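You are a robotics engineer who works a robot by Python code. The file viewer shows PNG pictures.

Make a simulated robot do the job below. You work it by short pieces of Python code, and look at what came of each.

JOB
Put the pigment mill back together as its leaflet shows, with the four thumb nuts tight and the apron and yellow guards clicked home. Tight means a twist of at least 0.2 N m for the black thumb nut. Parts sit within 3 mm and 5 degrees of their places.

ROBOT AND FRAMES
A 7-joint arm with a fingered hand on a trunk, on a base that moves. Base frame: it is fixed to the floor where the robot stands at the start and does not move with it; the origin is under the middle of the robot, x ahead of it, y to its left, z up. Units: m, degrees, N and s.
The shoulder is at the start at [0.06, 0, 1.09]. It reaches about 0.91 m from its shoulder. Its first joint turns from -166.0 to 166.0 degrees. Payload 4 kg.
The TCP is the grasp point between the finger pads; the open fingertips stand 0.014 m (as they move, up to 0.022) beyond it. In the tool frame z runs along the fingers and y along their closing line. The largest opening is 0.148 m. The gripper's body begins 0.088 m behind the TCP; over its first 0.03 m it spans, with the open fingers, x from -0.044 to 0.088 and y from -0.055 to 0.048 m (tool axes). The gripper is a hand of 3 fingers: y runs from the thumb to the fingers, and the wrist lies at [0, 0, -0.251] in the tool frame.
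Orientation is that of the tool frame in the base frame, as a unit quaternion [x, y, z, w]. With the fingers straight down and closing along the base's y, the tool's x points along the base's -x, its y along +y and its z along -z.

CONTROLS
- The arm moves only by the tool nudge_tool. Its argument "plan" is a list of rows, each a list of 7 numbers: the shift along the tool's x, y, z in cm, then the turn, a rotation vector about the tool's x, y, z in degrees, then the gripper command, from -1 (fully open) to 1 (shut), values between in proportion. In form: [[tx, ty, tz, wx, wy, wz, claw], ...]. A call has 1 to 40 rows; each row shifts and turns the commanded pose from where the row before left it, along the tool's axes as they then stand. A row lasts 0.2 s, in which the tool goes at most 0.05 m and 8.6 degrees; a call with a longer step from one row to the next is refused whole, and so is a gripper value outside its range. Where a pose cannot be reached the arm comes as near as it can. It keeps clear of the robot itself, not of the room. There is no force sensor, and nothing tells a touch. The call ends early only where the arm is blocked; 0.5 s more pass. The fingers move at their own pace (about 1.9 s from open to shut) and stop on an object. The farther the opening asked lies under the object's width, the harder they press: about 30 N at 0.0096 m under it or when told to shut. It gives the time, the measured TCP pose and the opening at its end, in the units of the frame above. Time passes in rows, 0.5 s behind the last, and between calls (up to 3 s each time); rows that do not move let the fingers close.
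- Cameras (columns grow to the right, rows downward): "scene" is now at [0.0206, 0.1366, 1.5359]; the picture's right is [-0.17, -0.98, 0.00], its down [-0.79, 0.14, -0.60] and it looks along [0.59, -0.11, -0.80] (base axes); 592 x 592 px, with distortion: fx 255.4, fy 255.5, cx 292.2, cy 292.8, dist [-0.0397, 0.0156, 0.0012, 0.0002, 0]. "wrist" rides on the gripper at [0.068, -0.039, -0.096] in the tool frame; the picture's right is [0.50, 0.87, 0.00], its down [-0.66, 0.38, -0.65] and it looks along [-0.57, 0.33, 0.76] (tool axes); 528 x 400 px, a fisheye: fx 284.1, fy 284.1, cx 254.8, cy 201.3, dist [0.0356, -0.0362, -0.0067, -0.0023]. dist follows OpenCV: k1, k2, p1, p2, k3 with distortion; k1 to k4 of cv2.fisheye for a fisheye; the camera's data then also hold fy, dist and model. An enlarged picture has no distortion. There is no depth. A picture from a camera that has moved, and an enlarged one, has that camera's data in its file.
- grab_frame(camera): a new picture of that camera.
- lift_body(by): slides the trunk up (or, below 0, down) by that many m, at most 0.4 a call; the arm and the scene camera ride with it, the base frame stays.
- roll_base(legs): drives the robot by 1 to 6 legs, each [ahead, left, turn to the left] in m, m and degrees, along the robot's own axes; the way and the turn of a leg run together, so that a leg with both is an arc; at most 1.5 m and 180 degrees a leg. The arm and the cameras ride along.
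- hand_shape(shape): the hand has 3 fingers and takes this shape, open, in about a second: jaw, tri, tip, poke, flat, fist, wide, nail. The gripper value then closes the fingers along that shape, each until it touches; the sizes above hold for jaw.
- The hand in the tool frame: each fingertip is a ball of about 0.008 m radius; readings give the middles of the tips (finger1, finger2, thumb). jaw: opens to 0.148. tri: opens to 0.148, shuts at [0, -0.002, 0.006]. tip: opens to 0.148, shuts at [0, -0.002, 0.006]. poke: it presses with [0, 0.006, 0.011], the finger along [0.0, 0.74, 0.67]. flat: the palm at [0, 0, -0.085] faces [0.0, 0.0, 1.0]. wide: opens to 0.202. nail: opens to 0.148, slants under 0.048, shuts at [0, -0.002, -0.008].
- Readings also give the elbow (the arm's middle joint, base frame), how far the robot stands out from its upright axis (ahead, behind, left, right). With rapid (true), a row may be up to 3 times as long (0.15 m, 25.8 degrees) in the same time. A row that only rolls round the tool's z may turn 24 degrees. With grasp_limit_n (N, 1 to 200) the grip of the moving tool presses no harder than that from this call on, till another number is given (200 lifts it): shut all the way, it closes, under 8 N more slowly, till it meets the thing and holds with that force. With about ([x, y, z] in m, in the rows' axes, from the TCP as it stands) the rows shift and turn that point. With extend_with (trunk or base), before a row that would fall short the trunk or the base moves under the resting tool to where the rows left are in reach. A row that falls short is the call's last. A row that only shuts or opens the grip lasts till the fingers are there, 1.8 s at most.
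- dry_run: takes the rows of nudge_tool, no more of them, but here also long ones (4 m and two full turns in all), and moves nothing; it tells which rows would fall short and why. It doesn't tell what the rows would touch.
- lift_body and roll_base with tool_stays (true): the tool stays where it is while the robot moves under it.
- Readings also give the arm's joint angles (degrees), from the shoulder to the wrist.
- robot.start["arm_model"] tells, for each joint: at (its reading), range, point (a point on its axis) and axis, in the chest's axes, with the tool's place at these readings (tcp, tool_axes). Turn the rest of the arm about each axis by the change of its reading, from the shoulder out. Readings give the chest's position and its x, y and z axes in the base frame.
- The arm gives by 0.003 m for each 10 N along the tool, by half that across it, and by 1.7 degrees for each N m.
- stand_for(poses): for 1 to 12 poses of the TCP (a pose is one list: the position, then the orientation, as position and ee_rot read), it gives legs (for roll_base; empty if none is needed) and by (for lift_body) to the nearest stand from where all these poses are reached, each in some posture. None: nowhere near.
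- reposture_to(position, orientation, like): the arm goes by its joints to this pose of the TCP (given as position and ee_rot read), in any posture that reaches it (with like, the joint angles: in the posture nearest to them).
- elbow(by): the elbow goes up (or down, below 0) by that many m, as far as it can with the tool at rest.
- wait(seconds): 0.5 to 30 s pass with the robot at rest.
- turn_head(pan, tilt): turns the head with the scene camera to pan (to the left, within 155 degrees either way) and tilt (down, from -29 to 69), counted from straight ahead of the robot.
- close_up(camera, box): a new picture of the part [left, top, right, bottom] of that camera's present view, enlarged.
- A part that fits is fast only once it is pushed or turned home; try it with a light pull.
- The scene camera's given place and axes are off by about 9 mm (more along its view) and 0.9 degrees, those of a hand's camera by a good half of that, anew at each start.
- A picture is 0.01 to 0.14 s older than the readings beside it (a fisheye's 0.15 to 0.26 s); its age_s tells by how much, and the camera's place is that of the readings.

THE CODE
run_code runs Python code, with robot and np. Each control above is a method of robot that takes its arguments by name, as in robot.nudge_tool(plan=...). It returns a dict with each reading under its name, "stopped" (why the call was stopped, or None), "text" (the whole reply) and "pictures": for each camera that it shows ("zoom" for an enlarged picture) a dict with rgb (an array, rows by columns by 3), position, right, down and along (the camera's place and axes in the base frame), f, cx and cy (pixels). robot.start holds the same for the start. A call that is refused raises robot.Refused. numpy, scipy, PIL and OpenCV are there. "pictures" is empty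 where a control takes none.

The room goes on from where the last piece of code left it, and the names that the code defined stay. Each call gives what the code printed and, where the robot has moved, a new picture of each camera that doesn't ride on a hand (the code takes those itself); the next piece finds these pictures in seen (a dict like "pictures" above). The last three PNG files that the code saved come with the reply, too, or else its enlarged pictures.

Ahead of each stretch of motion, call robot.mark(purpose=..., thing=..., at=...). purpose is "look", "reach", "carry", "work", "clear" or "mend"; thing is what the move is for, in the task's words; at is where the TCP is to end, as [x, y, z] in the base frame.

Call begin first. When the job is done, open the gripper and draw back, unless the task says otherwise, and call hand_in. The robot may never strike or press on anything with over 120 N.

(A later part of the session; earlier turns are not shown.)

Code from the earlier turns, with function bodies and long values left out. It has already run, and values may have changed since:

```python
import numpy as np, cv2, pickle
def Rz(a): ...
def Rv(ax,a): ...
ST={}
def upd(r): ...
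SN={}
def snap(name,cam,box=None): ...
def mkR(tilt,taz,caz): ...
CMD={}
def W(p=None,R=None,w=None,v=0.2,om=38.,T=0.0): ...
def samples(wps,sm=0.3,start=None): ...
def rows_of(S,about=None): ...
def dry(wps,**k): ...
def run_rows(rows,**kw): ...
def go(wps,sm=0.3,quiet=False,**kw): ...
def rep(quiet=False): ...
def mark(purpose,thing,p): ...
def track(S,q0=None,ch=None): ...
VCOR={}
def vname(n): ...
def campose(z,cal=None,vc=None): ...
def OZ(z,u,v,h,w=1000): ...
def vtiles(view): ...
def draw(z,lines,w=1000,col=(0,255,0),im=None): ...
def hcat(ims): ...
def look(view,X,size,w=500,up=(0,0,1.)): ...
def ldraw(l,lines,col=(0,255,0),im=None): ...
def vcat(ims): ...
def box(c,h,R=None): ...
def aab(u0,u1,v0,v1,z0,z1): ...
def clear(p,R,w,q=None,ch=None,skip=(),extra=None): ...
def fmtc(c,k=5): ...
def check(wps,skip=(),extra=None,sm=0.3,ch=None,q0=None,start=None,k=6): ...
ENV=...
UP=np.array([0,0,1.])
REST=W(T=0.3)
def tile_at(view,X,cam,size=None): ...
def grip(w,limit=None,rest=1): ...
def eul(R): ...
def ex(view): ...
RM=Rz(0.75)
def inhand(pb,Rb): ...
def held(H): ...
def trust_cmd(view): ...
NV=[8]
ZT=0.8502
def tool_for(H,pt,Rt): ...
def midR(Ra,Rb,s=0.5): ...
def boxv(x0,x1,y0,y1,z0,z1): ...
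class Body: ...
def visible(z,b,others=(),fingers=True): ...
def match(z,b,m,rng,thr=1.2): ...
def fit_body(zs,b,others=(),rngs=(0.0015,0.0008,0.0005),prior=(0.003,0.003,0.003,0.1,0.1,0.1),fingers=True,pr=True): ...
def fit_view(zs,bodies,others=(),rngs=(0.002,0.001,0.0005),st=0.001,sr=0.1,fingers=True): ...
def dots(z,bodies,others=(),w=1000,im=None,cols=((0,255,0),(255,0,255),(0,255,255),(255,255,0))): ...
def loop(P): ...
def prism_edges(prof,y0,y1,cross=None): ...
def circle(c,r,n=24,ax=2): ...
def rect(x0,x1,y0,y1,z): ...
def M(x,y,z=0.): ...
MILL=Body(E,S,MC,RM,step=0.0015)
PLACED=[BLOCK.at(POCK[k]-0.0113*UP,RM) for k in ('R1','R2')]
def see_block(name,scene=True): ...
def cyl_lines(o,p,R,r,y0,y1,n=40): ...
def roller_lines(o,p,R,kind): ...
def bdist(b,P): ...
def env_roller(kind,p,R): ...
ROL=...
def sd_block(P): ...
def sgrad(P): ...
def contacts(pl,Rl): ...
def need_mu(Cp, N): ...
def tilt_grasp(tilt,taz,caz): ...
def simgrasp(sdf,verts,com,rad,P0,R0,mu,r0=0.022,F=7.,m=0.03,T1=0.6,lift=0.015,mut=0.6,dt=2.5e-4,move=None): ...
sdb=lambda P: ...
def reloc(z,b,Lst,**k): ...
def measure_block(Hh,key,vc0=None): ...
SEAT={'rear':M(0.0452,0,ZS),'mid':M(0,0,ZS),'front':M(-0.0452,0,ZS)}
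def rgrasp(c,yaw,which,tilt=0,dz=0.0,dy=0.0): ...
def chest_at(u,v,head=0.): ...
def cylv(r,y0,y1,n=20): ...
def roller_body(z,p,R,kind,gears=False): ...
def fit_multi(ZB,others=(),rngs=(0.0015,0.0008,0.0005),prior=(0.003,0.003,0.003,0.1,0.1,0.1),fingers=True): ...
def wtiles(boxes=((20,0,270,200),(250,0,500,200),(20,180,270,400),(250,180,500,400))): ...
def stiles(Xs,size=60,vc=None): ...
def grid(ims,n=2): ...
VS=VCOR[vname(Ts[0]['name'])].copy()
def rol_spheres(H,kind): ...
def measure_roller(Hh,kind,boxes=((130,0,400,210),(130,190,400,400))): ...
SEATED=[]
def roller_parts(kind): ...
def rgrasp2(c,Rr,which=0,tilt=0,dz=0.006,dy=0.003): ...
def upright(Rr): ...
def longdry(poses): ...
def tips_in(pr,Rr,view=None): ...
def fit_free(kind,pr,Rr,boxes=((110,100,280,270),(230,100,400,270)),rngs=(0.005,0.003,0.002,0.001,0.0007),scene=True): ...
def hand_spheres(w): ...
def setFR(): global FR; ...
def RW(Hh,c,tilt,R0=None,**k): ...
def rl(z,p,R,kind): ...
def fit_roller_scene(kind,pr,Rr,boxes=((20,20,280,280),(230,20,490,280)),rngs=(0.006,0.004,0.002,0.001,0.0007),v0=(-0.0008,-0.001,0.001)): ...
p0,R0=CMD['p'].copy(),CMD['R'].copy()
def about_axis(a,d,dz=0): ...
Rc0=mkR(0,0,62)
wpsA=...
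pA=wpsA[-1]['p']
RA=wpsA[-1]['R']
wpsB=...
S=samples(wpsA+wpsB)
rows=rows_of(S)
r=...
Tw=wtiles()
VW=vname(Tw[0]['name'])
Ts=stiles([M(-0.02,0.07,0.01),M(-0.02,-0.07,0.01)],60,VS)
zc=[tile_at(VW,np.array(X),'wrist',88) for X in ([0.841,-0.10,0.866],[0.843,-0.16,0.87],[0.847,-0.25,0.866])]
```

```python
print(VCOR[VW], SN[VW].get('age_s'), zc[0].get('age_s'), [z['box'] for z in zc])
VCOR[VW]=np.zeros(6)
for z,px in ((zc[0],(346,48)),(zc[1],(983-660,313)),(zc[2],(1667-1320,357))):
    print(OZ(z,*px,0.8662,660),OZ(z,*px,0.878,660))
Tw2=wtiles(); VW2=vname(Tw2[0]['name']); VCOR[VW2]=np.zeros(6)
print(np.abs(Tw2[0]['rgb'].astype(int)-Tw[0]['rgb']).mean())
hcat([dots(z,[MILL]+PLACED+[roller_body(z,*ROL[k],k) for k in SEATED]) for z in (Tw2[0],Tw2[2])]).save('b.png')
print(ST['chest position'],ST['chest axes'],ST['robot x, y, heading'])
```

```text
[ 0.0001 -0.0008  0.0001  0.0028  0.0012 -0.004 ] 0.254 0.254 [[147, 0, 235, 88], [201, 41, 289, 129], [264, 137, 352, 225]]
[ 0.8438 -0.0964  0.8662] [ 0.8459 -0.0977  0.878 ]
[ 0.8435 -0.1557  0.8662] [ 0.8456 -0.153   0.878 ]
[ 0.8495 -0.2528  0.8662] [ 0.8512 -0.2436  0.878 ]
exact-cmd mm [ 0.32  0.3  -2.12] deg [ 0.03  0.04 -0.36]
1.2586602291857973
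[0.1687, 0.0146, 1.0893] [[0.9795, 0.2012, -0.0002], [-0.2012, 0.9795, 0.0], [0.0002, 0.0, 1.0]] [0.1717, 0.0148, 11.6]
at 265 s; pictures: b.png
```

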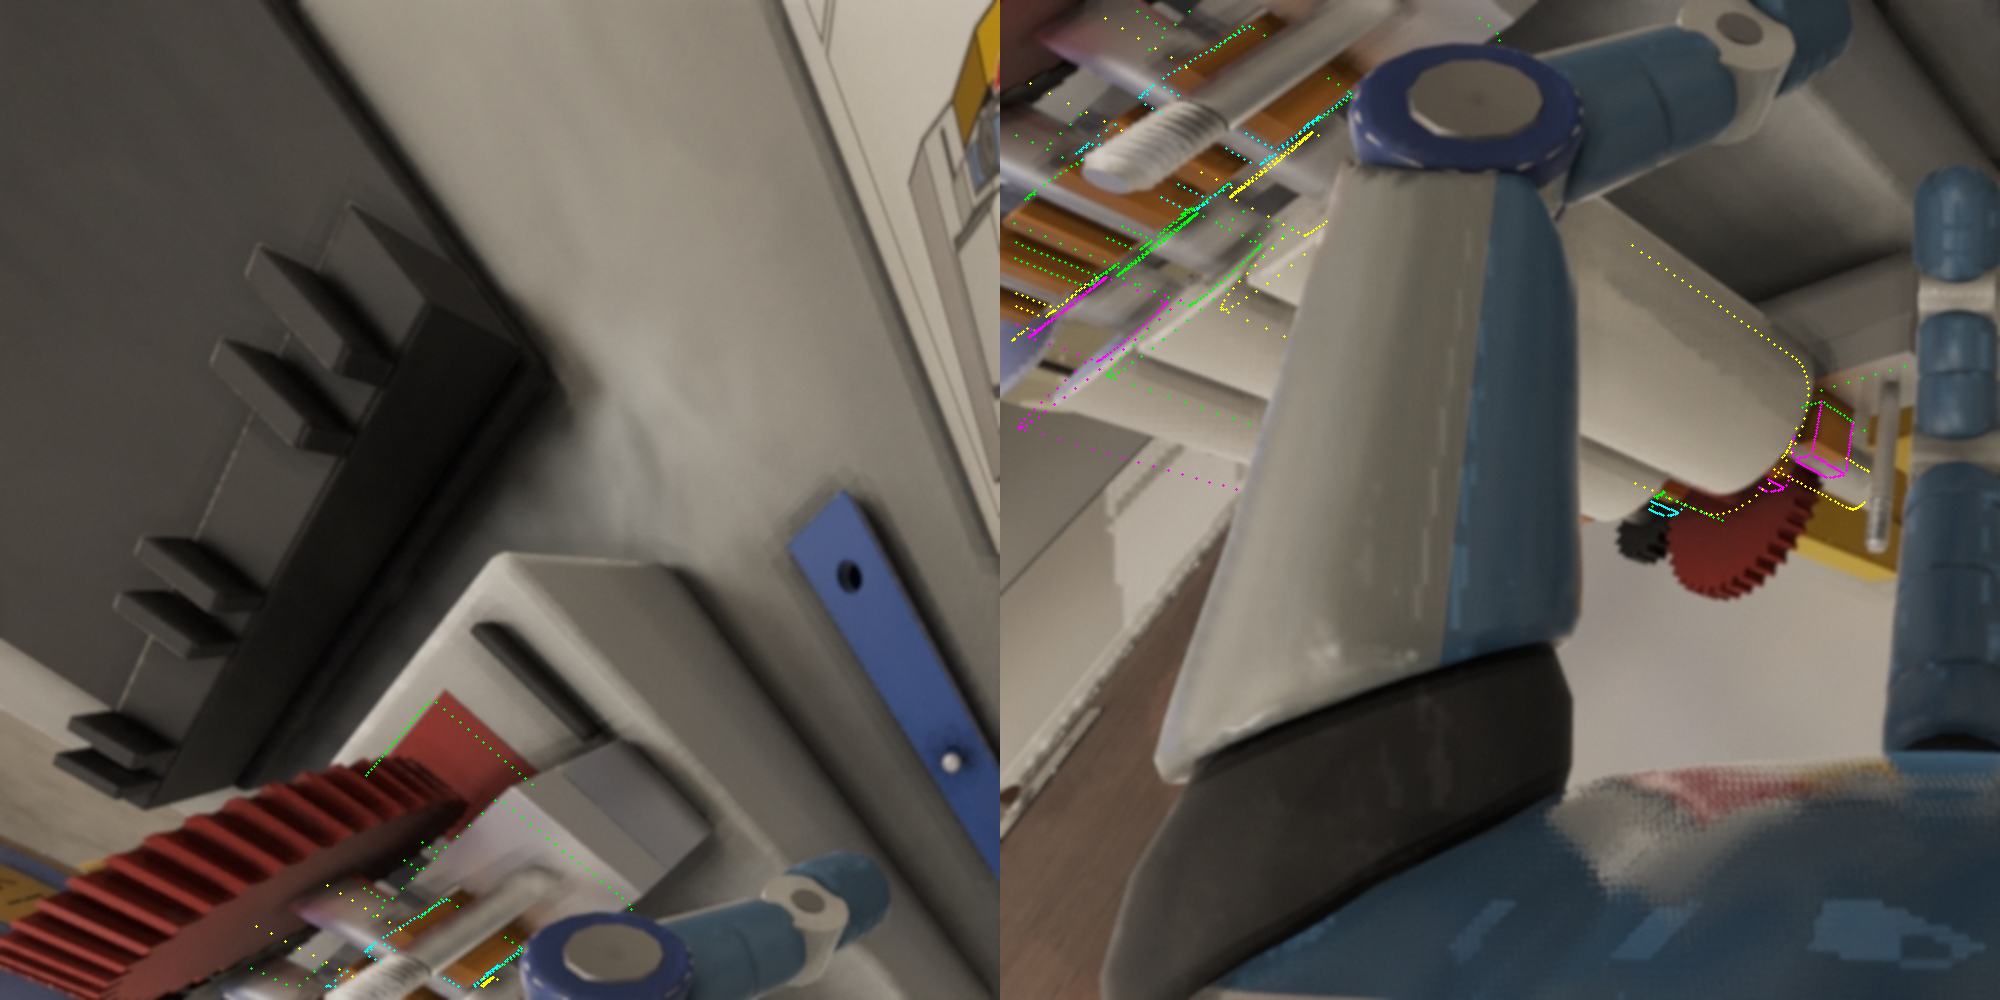

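```python
VCOR[VW]=np.r_[0,0,0.0045,0,0,0]
RB_=lambda z:[roller_body(z,*ROL[k],k) for k in SEATED]
fit_view(Tw,[MILL]+PLACED+RB_(Tw[0]),rngs=(0.003,0.002,0.001,0.0005),st=0.003)
print(VCOR[VW])
for z,px in ((zc[0],(346,48)),(zc[1],(983-660,313)),(zc[2],(1667-1320,357)),(zc[2],(1633-1320,481)),(zc[2],(1808-1320,406)),(Tw[0],(789*.66,547*.66)),(Tw[0],(843*.66,491*.66))):
    print(OZ(z,*px,0.8662,660),OZ(z,*px,0.878,660))
hcat([dots(z,[MILL]+PLACED+RB_(z)) for z in (Tw[0],Tw[2])]).save('b.png')
```

```text
view w89 n 1212 shift mm [-0.88 -0.26 -0.86] deg [-0.1   0.15  0.18] cost 0.5
[-0.0009 -0.0003  0.0036 -0.0018  0.0026  0.0032]
[ 0.8418 -0.0964  0.8662] [ 0.8439 -0.0977  0.878 ]
[ 0.8416 -0.1569  0.8662] [ 0.8438 -0.1542  0.878 ]
[ 0.8481 -0.2561  0.8662] [ 0.8498 -0.2469  0.878 ]
[ 0.8379 -0.2713  0.8662] [ 0.8403 -0.2611  0.878 ]
[ 0.8596 -0.2703  0.8662] [ 0.8606 -0.2601  0.878 ]
[ 0.8304 -0.0828  0.8662] [ 0.8333 -0.0849  0.878 ]
[ 0.8515 -0.0815  0.8662] [ 0.8529 -0.0837  0.878 ]
at 265 s; pictures: b.png
```

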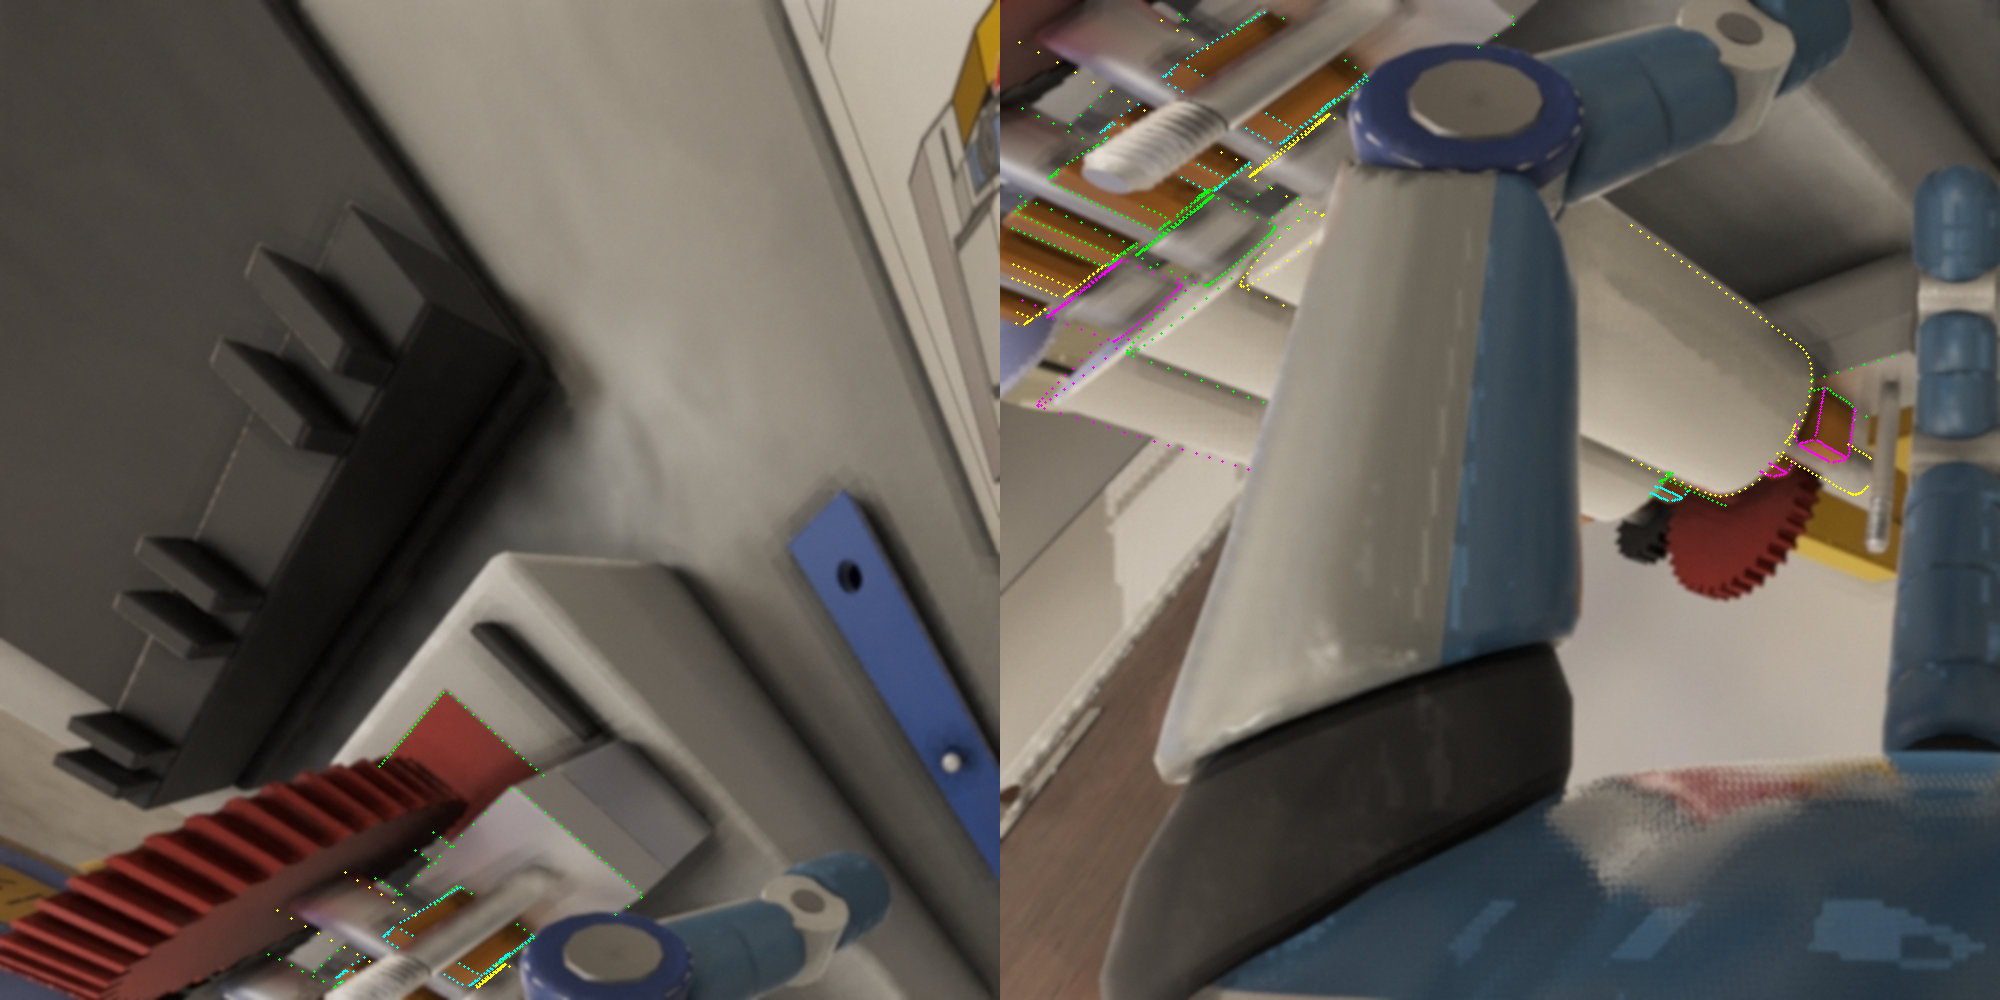

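```python
CL,CW,CH=0.0944,0.0108,0.016
def capbody(CL=CL,CW=CW,CH=CH,rh=0.0036,ph=0.012):
    V=boxv(-CL,CL,-CW,CW,0,CH); E=rect(-CL,CL,-CW,CW,0)+rect(-CL,CL,-CW,CW,CH)+[((x,y,0),(x,y,CH)) for x in(-CL,CL) for y in(-CW,CW)]
    E+=[circle([x,0,CH],rh,16) for x in(-0.08,0.08)]
    return Body(E,[V,boxv(0.0226-0.003,0.0226+0.003,-0.003,0.003,CH,CH+ph)],step=0.002)
CAP=capbody()
def caplines(b,ph=0.012): return b.lines()+[b.p+circle([0.0226,0,z],0.0028,16)@b.R.T for z in(CH,CH+ph)]
bA=CAP.at([0.845,-0.1764,ZT],Rz(92.26))
zs=zc+[Tw[0]]
bA=fit_body(zs,bA,prior=(0.003,0.003,0.0002,0.001,0.001,0.03),rngs=(0.0015,0.0008,0.0005)); print(bA.p,eul(bA.R))
old=[z for z in vtiles('w79') if z['box'] is not None]+[vtiles('w70')[2]]
print([z['name'] for z in old])
vcat([hcat([draw(z,caplines(bA),660) for z in zc]),hcat([ldraw(look('w79',np.array(X),0.06,660),caplines(bA)) for X in ([0.841,-0.10,0.866],[0.843,-0.155,0.87],[0.847,-0.25,0.866])])]).save('a.png')
print('mill base rear top edge',OZ(Tw[0],545,575,0.9203),OZ(Tw[0],770,850,0.9203),'bottom',OZ(Tw[0],680,575,ZT),OZ(Tw[0],990,935,ZT))
print('leaflet foot',OZ(Tw[0],800,70,ZT),OZ(Tw[0],995,545,ZT))
```

```text
fit: n [41, 42, 34, 77] moved mm [-0.11  0.38  0.36] deg [-0.03 -0.03  0.02] sd [0.04 0.08 0.12] [0.05 0.06 0.03] cost 0.26
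[ 0.8449 -0.176   0.8506] [-0.03  0.03 92.28]
['w79_0', 'w79_1', 'w70_1']
mill base rear top edge [ 0.7954 -0.071   0.9203] [ 0.7915 -0.1395  0.9203] bottom [ 0.7905 -0.0676  0.8502] [ 0.8131 -0.2451  0.8502]
leaflet foot [ 0.8809 -0.0257  0.8502] [ 0.8839 -0.1108  0.8502]
at 265 s; pictures: a.png
```

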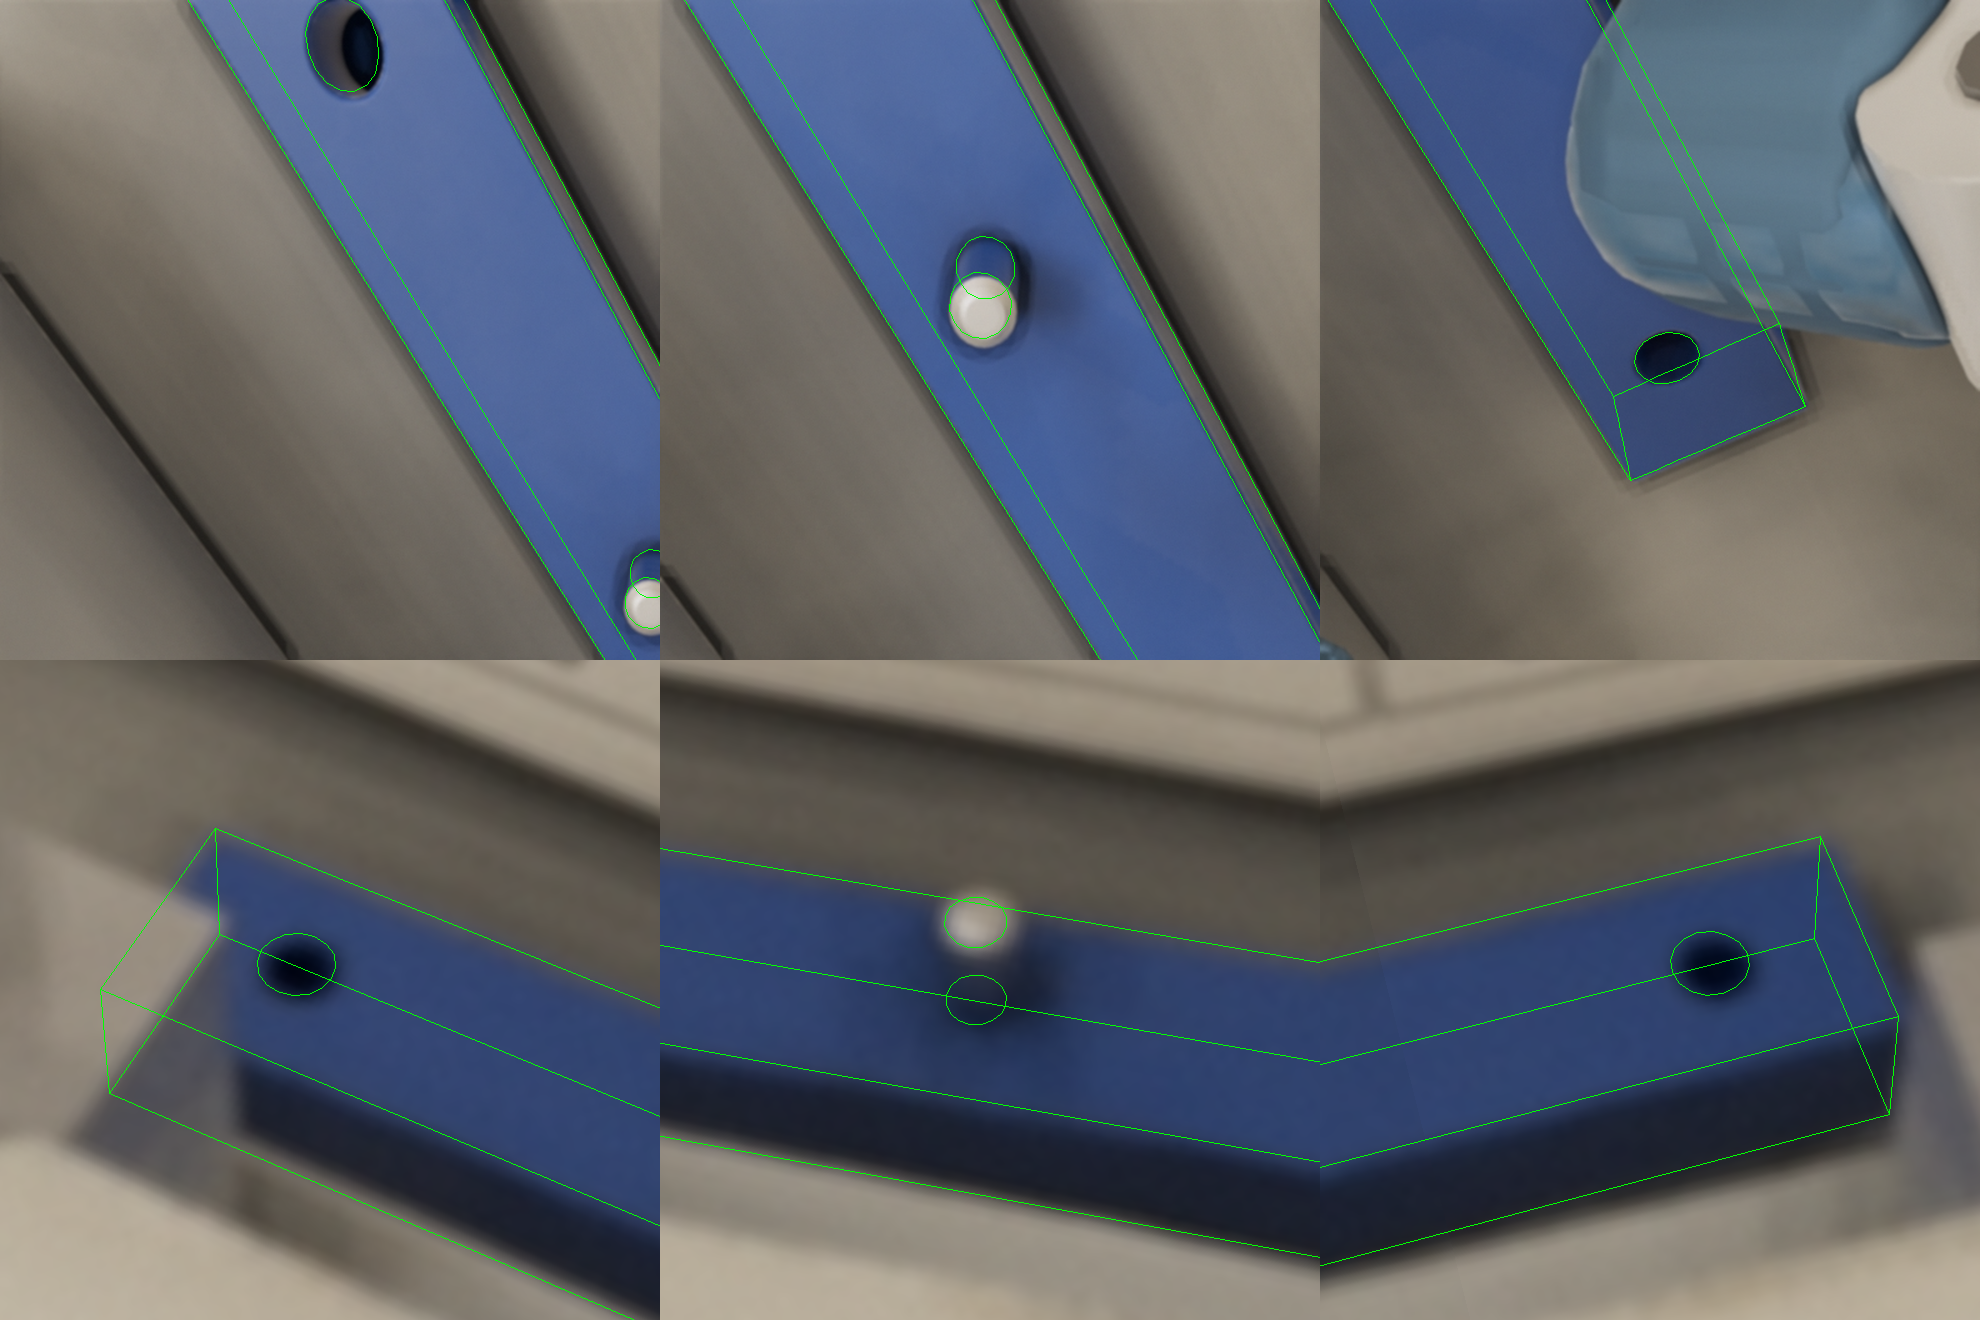

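```python
ENV['mill']=aab(0.555,0.796,-0.313,-0.065,0.85,0.9203)
bA=CAP.at([0.8449,-0.176,ZT],Rz(92.28)); ENV['capA']=box(bA.p+0.008*UP,[CL,CW,0.008],bA.R)
Rc0=mkR(0,0,62.28); pgA=bA.p+bA.R@np.array([-0.004,0.0058,0.0152]); print(pgA)
for w in (0.046,0.03): print(fmtc(clear(pgA,Rc0,w),6))
wps=[W(pgA+0.018*UP,Rc0,0.046,v=0.08),W(T=0.5)]
check(wps)
```

```text
[ 0.8393 -0.1802  0.8654]
table 1(f1), mill 2(th), capA 2(th), leaflet 4(f1), leaffoot 6(f1), railL 17(th)
capA -2(f1), table 1(f1), mill 4(th), leaflet 8(f1), leaffoot 11(f1), railL 20(th)
9 rows; ik err 0.0 mm q end [  4.  65. -27.  48.  26.  72.  33.] | mill 4(th@7), capA 7(th@7), leaflet 13(f1@7), railL 15(th@4), leaffoot 18(f1@7), table 19(f1@7)
at 265 s; pictures: none, as the robot has not moved
```

```python
pgA=pgA+[0.0003,0,0]
mark('reach','blue cap',pgA)
go([W(pgA+0.05*UP,Rc0,0.046,v=0.1),W(pgA+0.018*UP,v=0.06),W(T=0.5)],quiet=True)
def capview(b,xs=(0.08,0.0,-0.08),size=110,vc=None):
    NV[0]+=1; n='w%d'%NV[0]; snap(n,'wrist'); ex(n); trust_cmd(n)
    if vc is not None: VCOR[n]=VCOR[n]+vc
    return [tile_at(n,b.p+b.R@np.array([x,0,CH]),'wrist',size) for x in xs]
zc=capview(bA)
b2=fit_body(zc,bA,prior=(0.003,0.003,0.003,0.001,0.001,0.03),rngs=(0.003,0.0015,0.0008,0.0005)); print(b2.p-bA.p,eul(b2.R))
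hcat([draw(z,caplines(b2),660) for z in zc]).save('a.png')
```

```text
err mm [ 0.2395 -0.1228 -0.1   ] deg [ 0.     0.    -0.092]
exact-cmd mm [ 1.02 -0.7  -0.6 ] deg [0.1  0.03 0.02]
fit: n [34, 33, 70] moved mm [-0.32  1.21  0.69] deg [-0.02 -0.01  0.06] sd [0.04 0.06 0.08] [0.05 0.06 0.03] cost 0.34
[-0.0003  0.0012  0.0007] [-0.01  0.02 92.34]
at 267 s; pictures: scene, a.png
```

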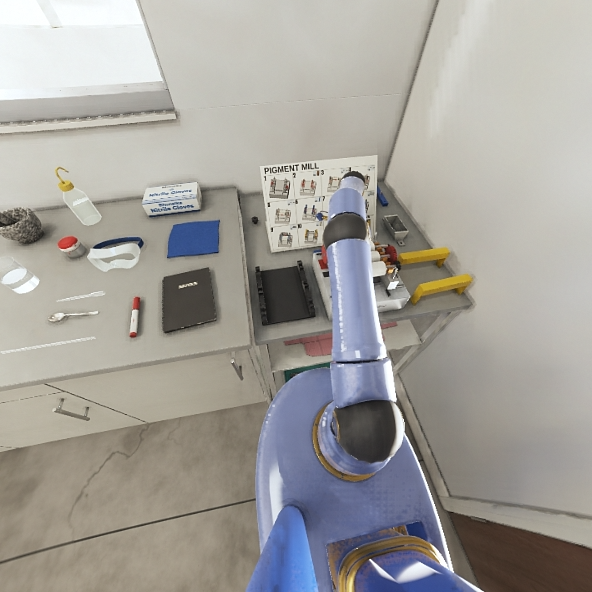

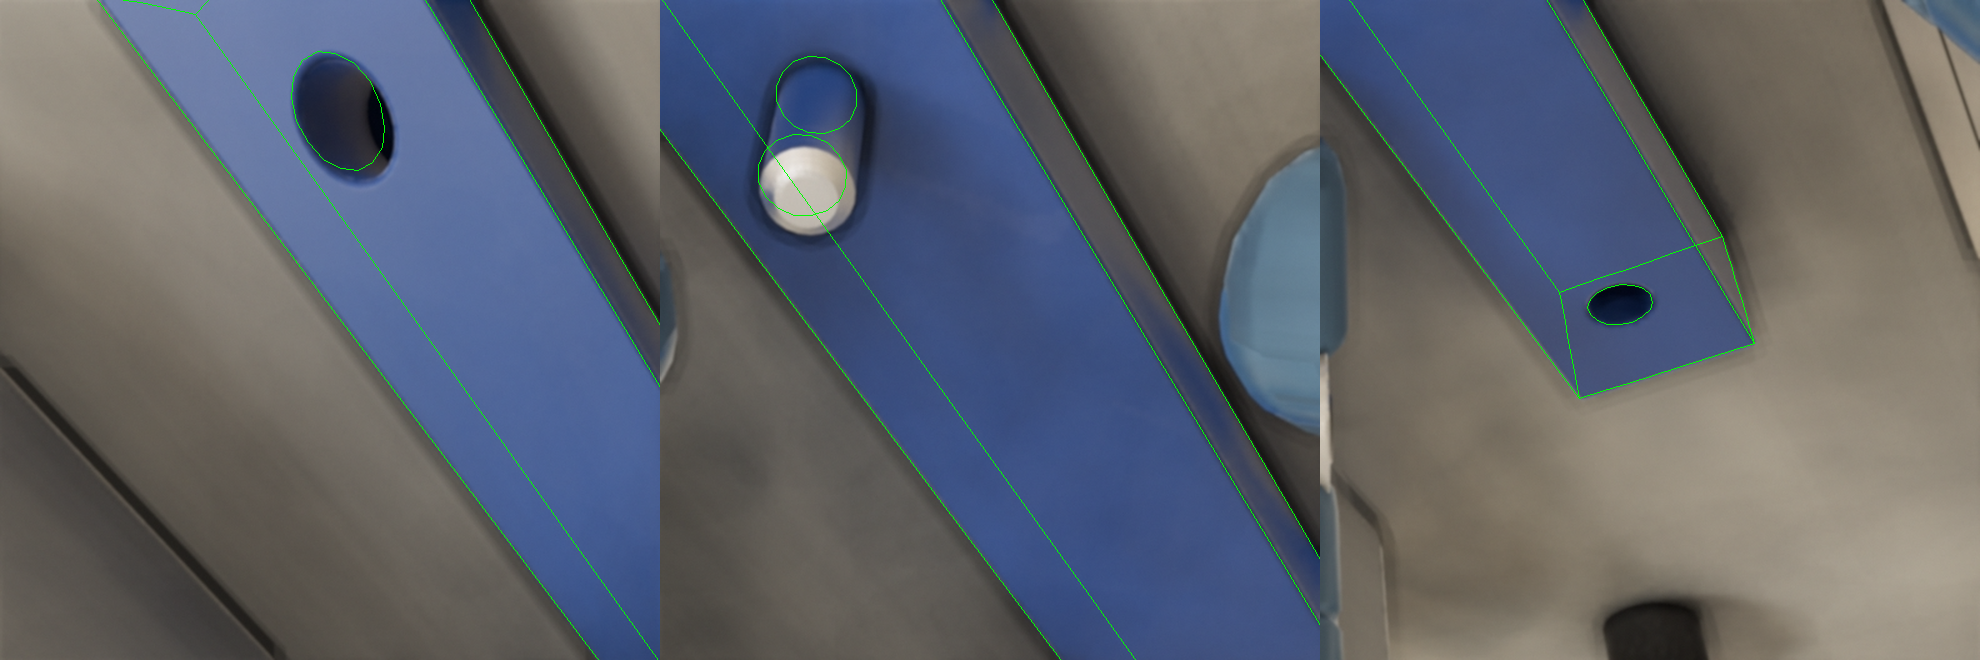

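```python
CAP=capbody(rh=0.0039,ph=0.013); bA=CAP.at(b2.p,b2.R)
go([W(pgA+[-0.0003,0.001,0.0008],v=0.05)],quiet=True)
r=grip(0.022,limit=20,rest=2); print(ST['fingertips'])
zc=capview(bA,xs=(0.07,0.02,-0.07),size=130)
b2=fit_body(zc,bA,prior=(0.005,0.005,0.003,0.1,0.1,0.1),rngs=(0.005,0.003,0.0015,0.0008,0.0005)); print(b2.p-bA.p,eul(b2.R))
hcat([draw(z,caplines(b2),660) for z in zc]).save('a.png')
print(((CMD['p']+np.array(ST['fingertips'])@CMD['R'].T-b2.p)@b2.R*1000).round(1))
```

```text
err mm [-0.9321 -1.3337 -0.2   ] deg [ 0.     0.    -0.092]
t 269.9 width 0.0295 r [0.0239 0.0139 0.0175] z [0.0053 0.0021 0.0026] None
[[0.0209, 0.0115, 0.0053], [-0.0133, 0.0041, 0.0021], [-0.0003, -0.0175, 0.0026]]
exact-cmd mm [ 0.14 -1.46 -1.03] deg [ 0.05  0.05 -0.19]
fit: n [38, 26, 75] moved mm [ 1.56 -1.3   0.66] deg [ 0.28  2.65 -3.15] sd [0.05 0.06 0.13] [0.11 0.18 0.04] cost 0.24
[ 0.0016 -0.0013  0.0007] [ 2.63 -0.3  89.18]
[[ -1.4 -16.5  10.1]
 [-13.9  16.3  11.9]
 [ 11.3  17.2  11.2]]
at 270 s; pictures: scene, a.png
```

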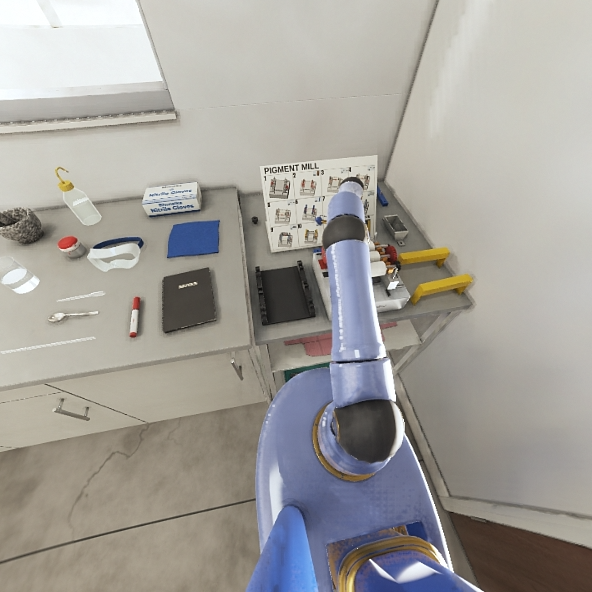

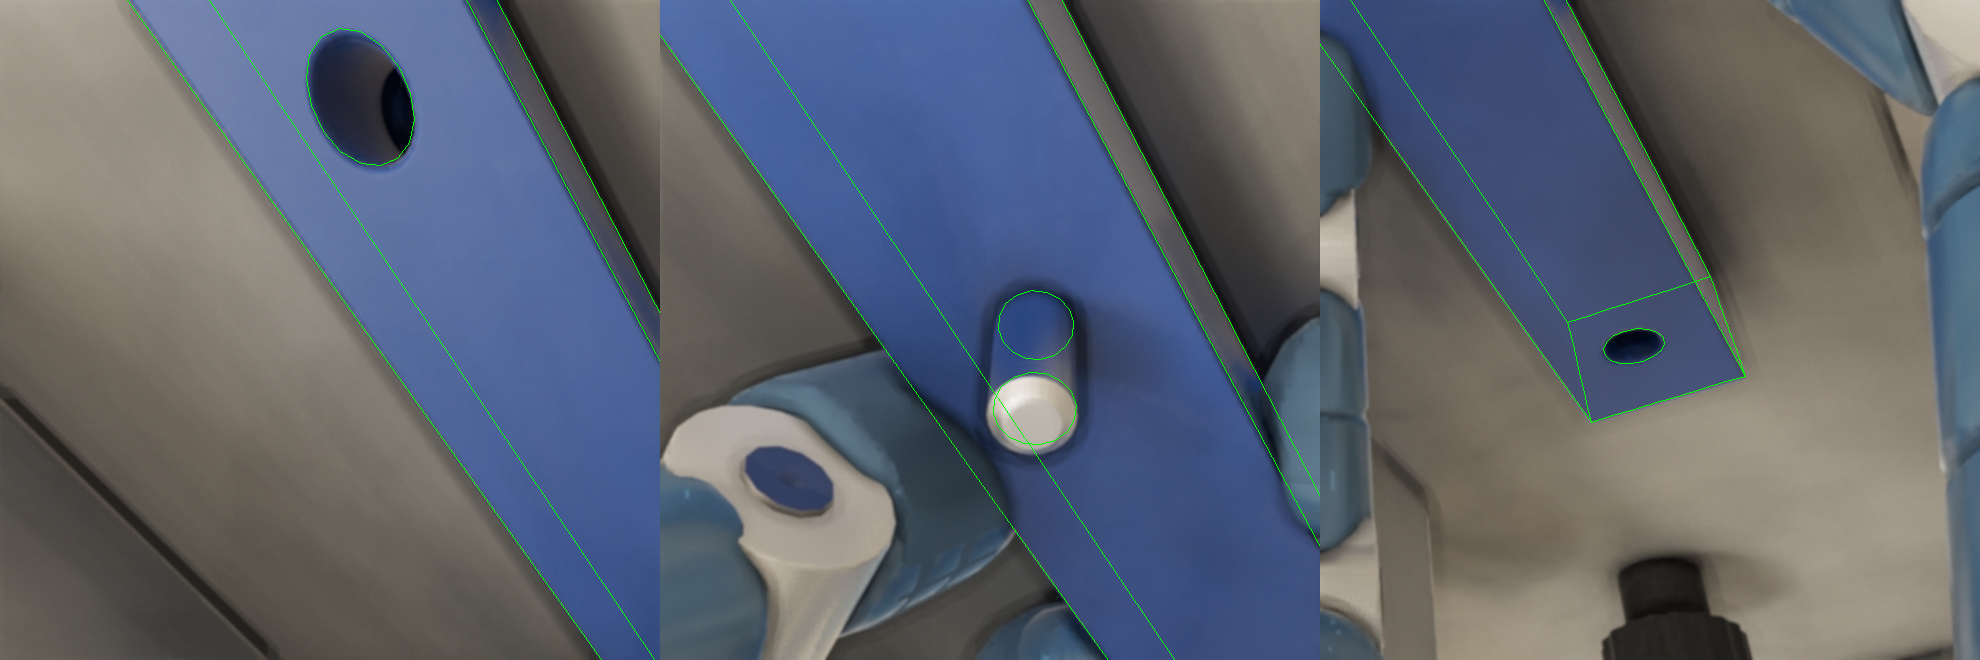

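```python
CAPSEAT={'L':M(0,0.0751,0.015),'R':M(0,-0.0751,0.015)}
mark('carry','blue cap',CAPSEAT['L']+[0,0.007,0.035])
Hc=inhand(b2.p,b2.R)
go([W(CMD['p']+0.012*UP,v=0.03),W(CMD['p']+0.035*UP,v=0.07),W(T=0.4)],quiet=True); print(ST['fingertips'],ST['width'])
b2=CAP.at(*held(Hc))
zc=capview(b2,xs=(0.07,0.02,-0.07),size=130)
b2=fit_body(zc,b2,prior=(0.005,0.005,0.003,0.1,0.1,0.1),rngs=(0.005,0.003,0.0015,0.0008,0.0005)); print(b2.p,eul(b2.R))
hcat([draw(z,caplines(b2),660) for z in zc]).save('a.png')
print(((CMD['p']+np.array(ST['fingertips'])@CMD['R'].T-b2.p)@b2.R*1000).round(1))
```

```text
err mm [-0.3823 -1.1394 -0.4   ] deg [ 0.     0.    -0.092]
[[0.0201, 0.0132, 0.0041], [-0.01, 0.0, -0.0002], [-0.0004, -0.0137, 0.002]] 0.0281
exact-cmd mm [-0.75 -0.97 -0.86] deg [ 0.07  0.04 -0.11]
fit: n [29, 29, 71] moved mm [-0.39 -0.54  0.27] deg [-0.49  4.71 -3.91] sd [0.04 0.06 0.14] [0.12 0.16 0.03] cost 0.14
[ 0.8458 -0.1766  0.8868] [ 7.31  0.42 85.28]
[[ -1.6 -16.3  12.4]
 [ -9.2  16.   12.6]
 [  7.5  16.3  10.4]]
at 272 s; pictures: scene, a.png
```

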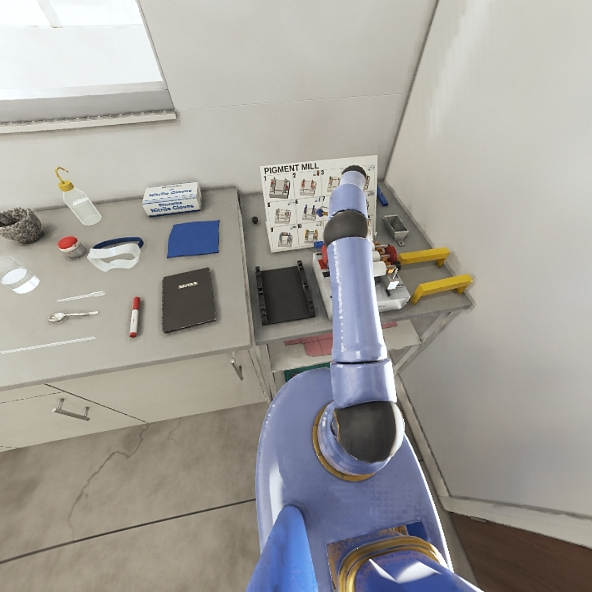

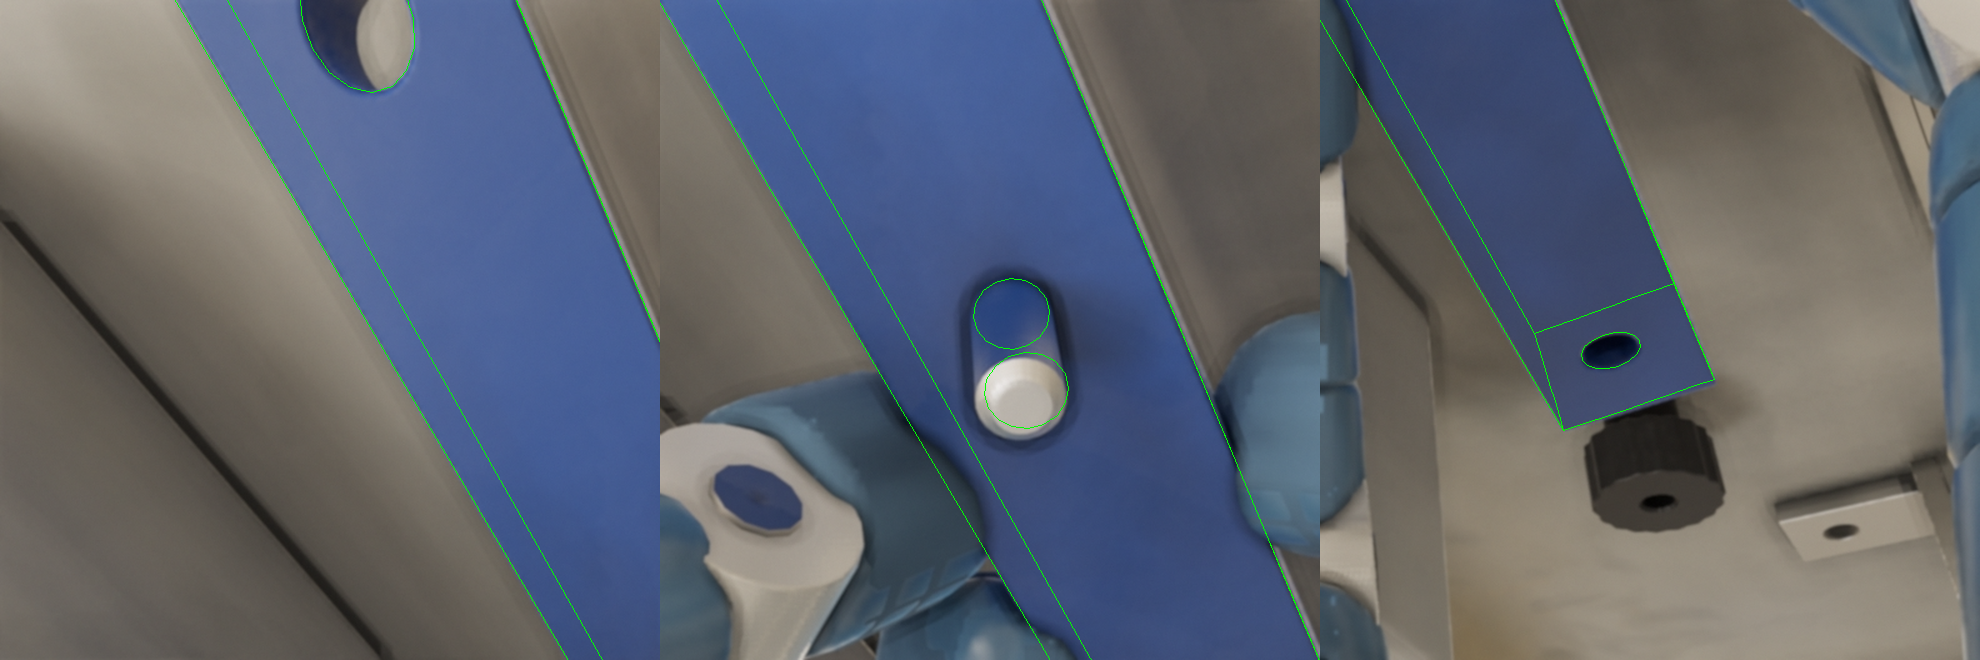

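```python
r=upd(robot.wait(seconds=1.5)); print(ST['fingertips'],ST['width'])
zc=capview(b2,xs=(0.07,0.02,-0.07),size=130)
b2=fit_body(zc,b2,prior=(0.005,0.005,0.003,0.1,0.1,0.1),rngs=(0.005,0.003,0.0015,0.0008,0.0005)); print(b2.p,eul(b2.R))
hcat([draw(z,caplines(b2),660) for z in zc]).save('a.png')
print(((CMD['p']+np.array(ST['fingertips'])@CMD['R'].T-b2.p)@b2.R*1000).round(1))
```

```text
[[0.0199, 0.013, 0.0061], [-0.0099, -0.0015, -0.0009], [0.0009, -0.0127, 0.0017]] 0.028
exact-cmd mm [-0.78 -0.96 -0.86] deg [ 0.08  0.05 -0.11]
fit: n [26, 27, 72] moved mm [ 0.66 -0.25  0.05] deg [-1.02 -2.29 -3.33] sd [0.04 0.07 0.14] [0.11 0.17 0.03] cost 0.15
[ 0.8464 -0.1769  0.8869] [ 4.92  1.18 81.91]
[[ -0.5 -16.1   9.6]
 [ -8.9  16.5  13.7]
 [  6.7  15.3  11.5]]
at 273 s; pictures: scene, a.png
```

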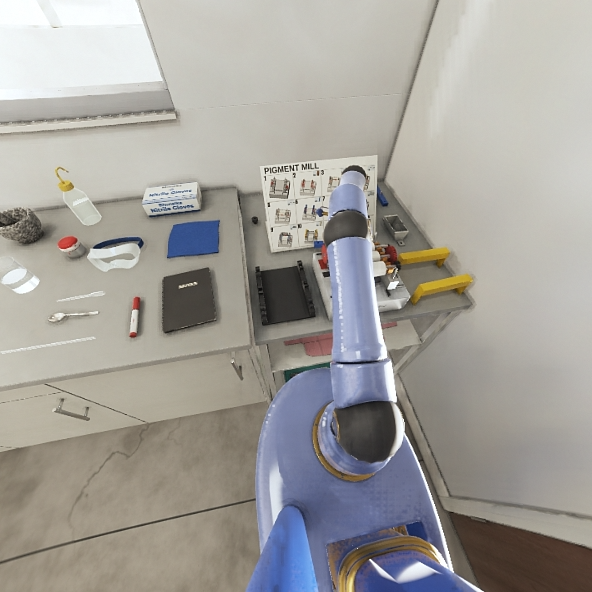

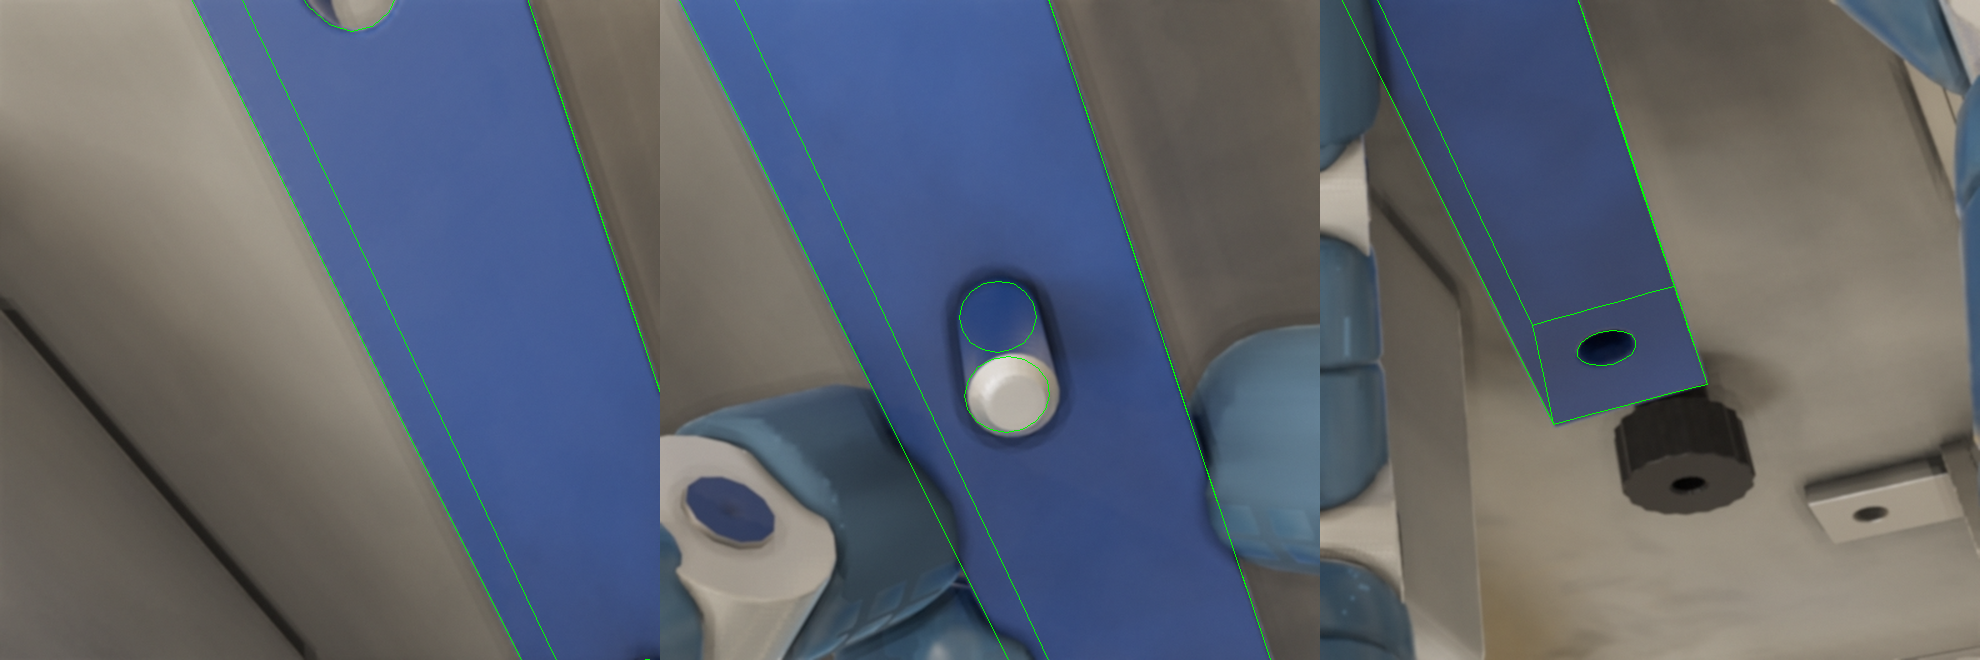

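```python
Hc=inhand(b2.p,b2.R); setFR(); del ENV['capA']
def cap_spheres(Hh): return np.array([np.r_[Hh[0]+Hh[1]@np.array([x,y,0.008]),0.0085] for x in np.linspace(-0.087,0.087,16) for y in(-0.003,0.003)])
def CW_(Hh,c,R,**k):
    p,Rr=tool_for(Hh,np.array(c),R); return W(p,Rr,**k)
wps=[CW_(Hc,[0.842,-0.177,0.94],Rz(86)@Rv([1,0,0],3),v=0.12),CW_(Hc,[0.815,-0.172,1.02],Rz(80),v=0.13),CW_(Hc,[0.74,-0.135,1.028],Rz(25),v=0.15,om=36),CW_(Hc,CAPSEAT['L']+0.042*UP,RM,v=0.1,om=30),W(T=0.5)]
CMD['w']=0.022
check(wps,extra=cap_spheres(Hc),k=8); dry(wps)
```

```text
22 rows; ik err 0.0 mm q end [-32.  29. -54.  97.  21.  64. 112.] | mill 11(th@0), studL3 14(held@20), studL1 14(held@20), railL 18(th@1), rol_rear2 23(held@20), studR1 25(held@8), railR 28(f2@1), leaflet 28(f1@0)
22 rows: every row is in reach
fingertips at the last pose, as now bent (base frame): [[0.698, 0.009, 1.023], [0.684, 0.039, 1.027], [0.698, 0.042, 1.024]]
at 273 s; pictures: scene
```

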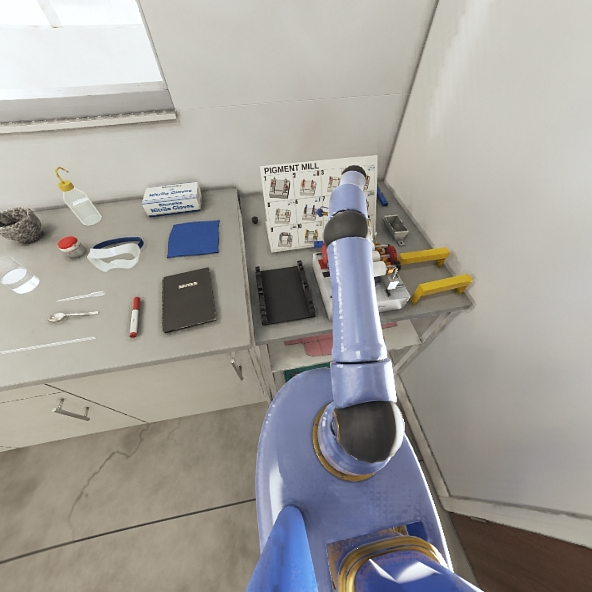

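```python
go(wps); print(ST['fingertips'],ST['width'])
def studlines(o,side):
    L=[]
    for x in (0.08,-0.08):
        c=M(x,0.0751*(1 if side=='L' else -1),0); Rx=RM@Rv([1,0,0],90)
        L+=cyl_lines(o,c,Rx,0.003,0.0,0.041)
    return L
b2=CAP.at(*held(Hc))
Tw=wtiles(); VW=vname(Tw[0]['name']); Ts=stiles([M(0.07,0.075,0.04),M(-0.07,0.075,0.04)],50,VS)
grid([draw(z,caplines(b2)+studlines(campose(z)[0],'L'),800) for z in Tw]).save('a.png')
hcat([draw(z,caplines(b2)+studlines(campose(z)[0],'L'),800) for z in Ts]).save('b.png')
```

```text
err mm [-0.8233 -0.8497  0.7769] deg [0.     0.1185 0.0957]
t 277.9 stopped None p [ 0.6823 -0.1073  1.0282] z [ 0.0198 -0.0854 -0.9962] y [-0.752  -0.6578  0.0414] w 0.028 jaw
  q [-33.8, 30.5, -57.4, 97.1, 23.4, 64.3, 109.8] elbow [0.4035 0.0595 1.371 ] tips [[0.0225, 0.0102, 0.0058], [-0.0077, -0.001, -0.0014], [0.0009, -0.0127, 0.0017]]
[[0.0225, 0.0102, 0.0058], [-0.0077, -0.001, -0.0014], [0.0009, -0.0127, 0.0017]] 0.028
exact-cmd mm [1.45 1.64 0.5 ] deg [-0.06  0.11  0.05]
at 278 s; pictures: scene, a.png, b.png
```

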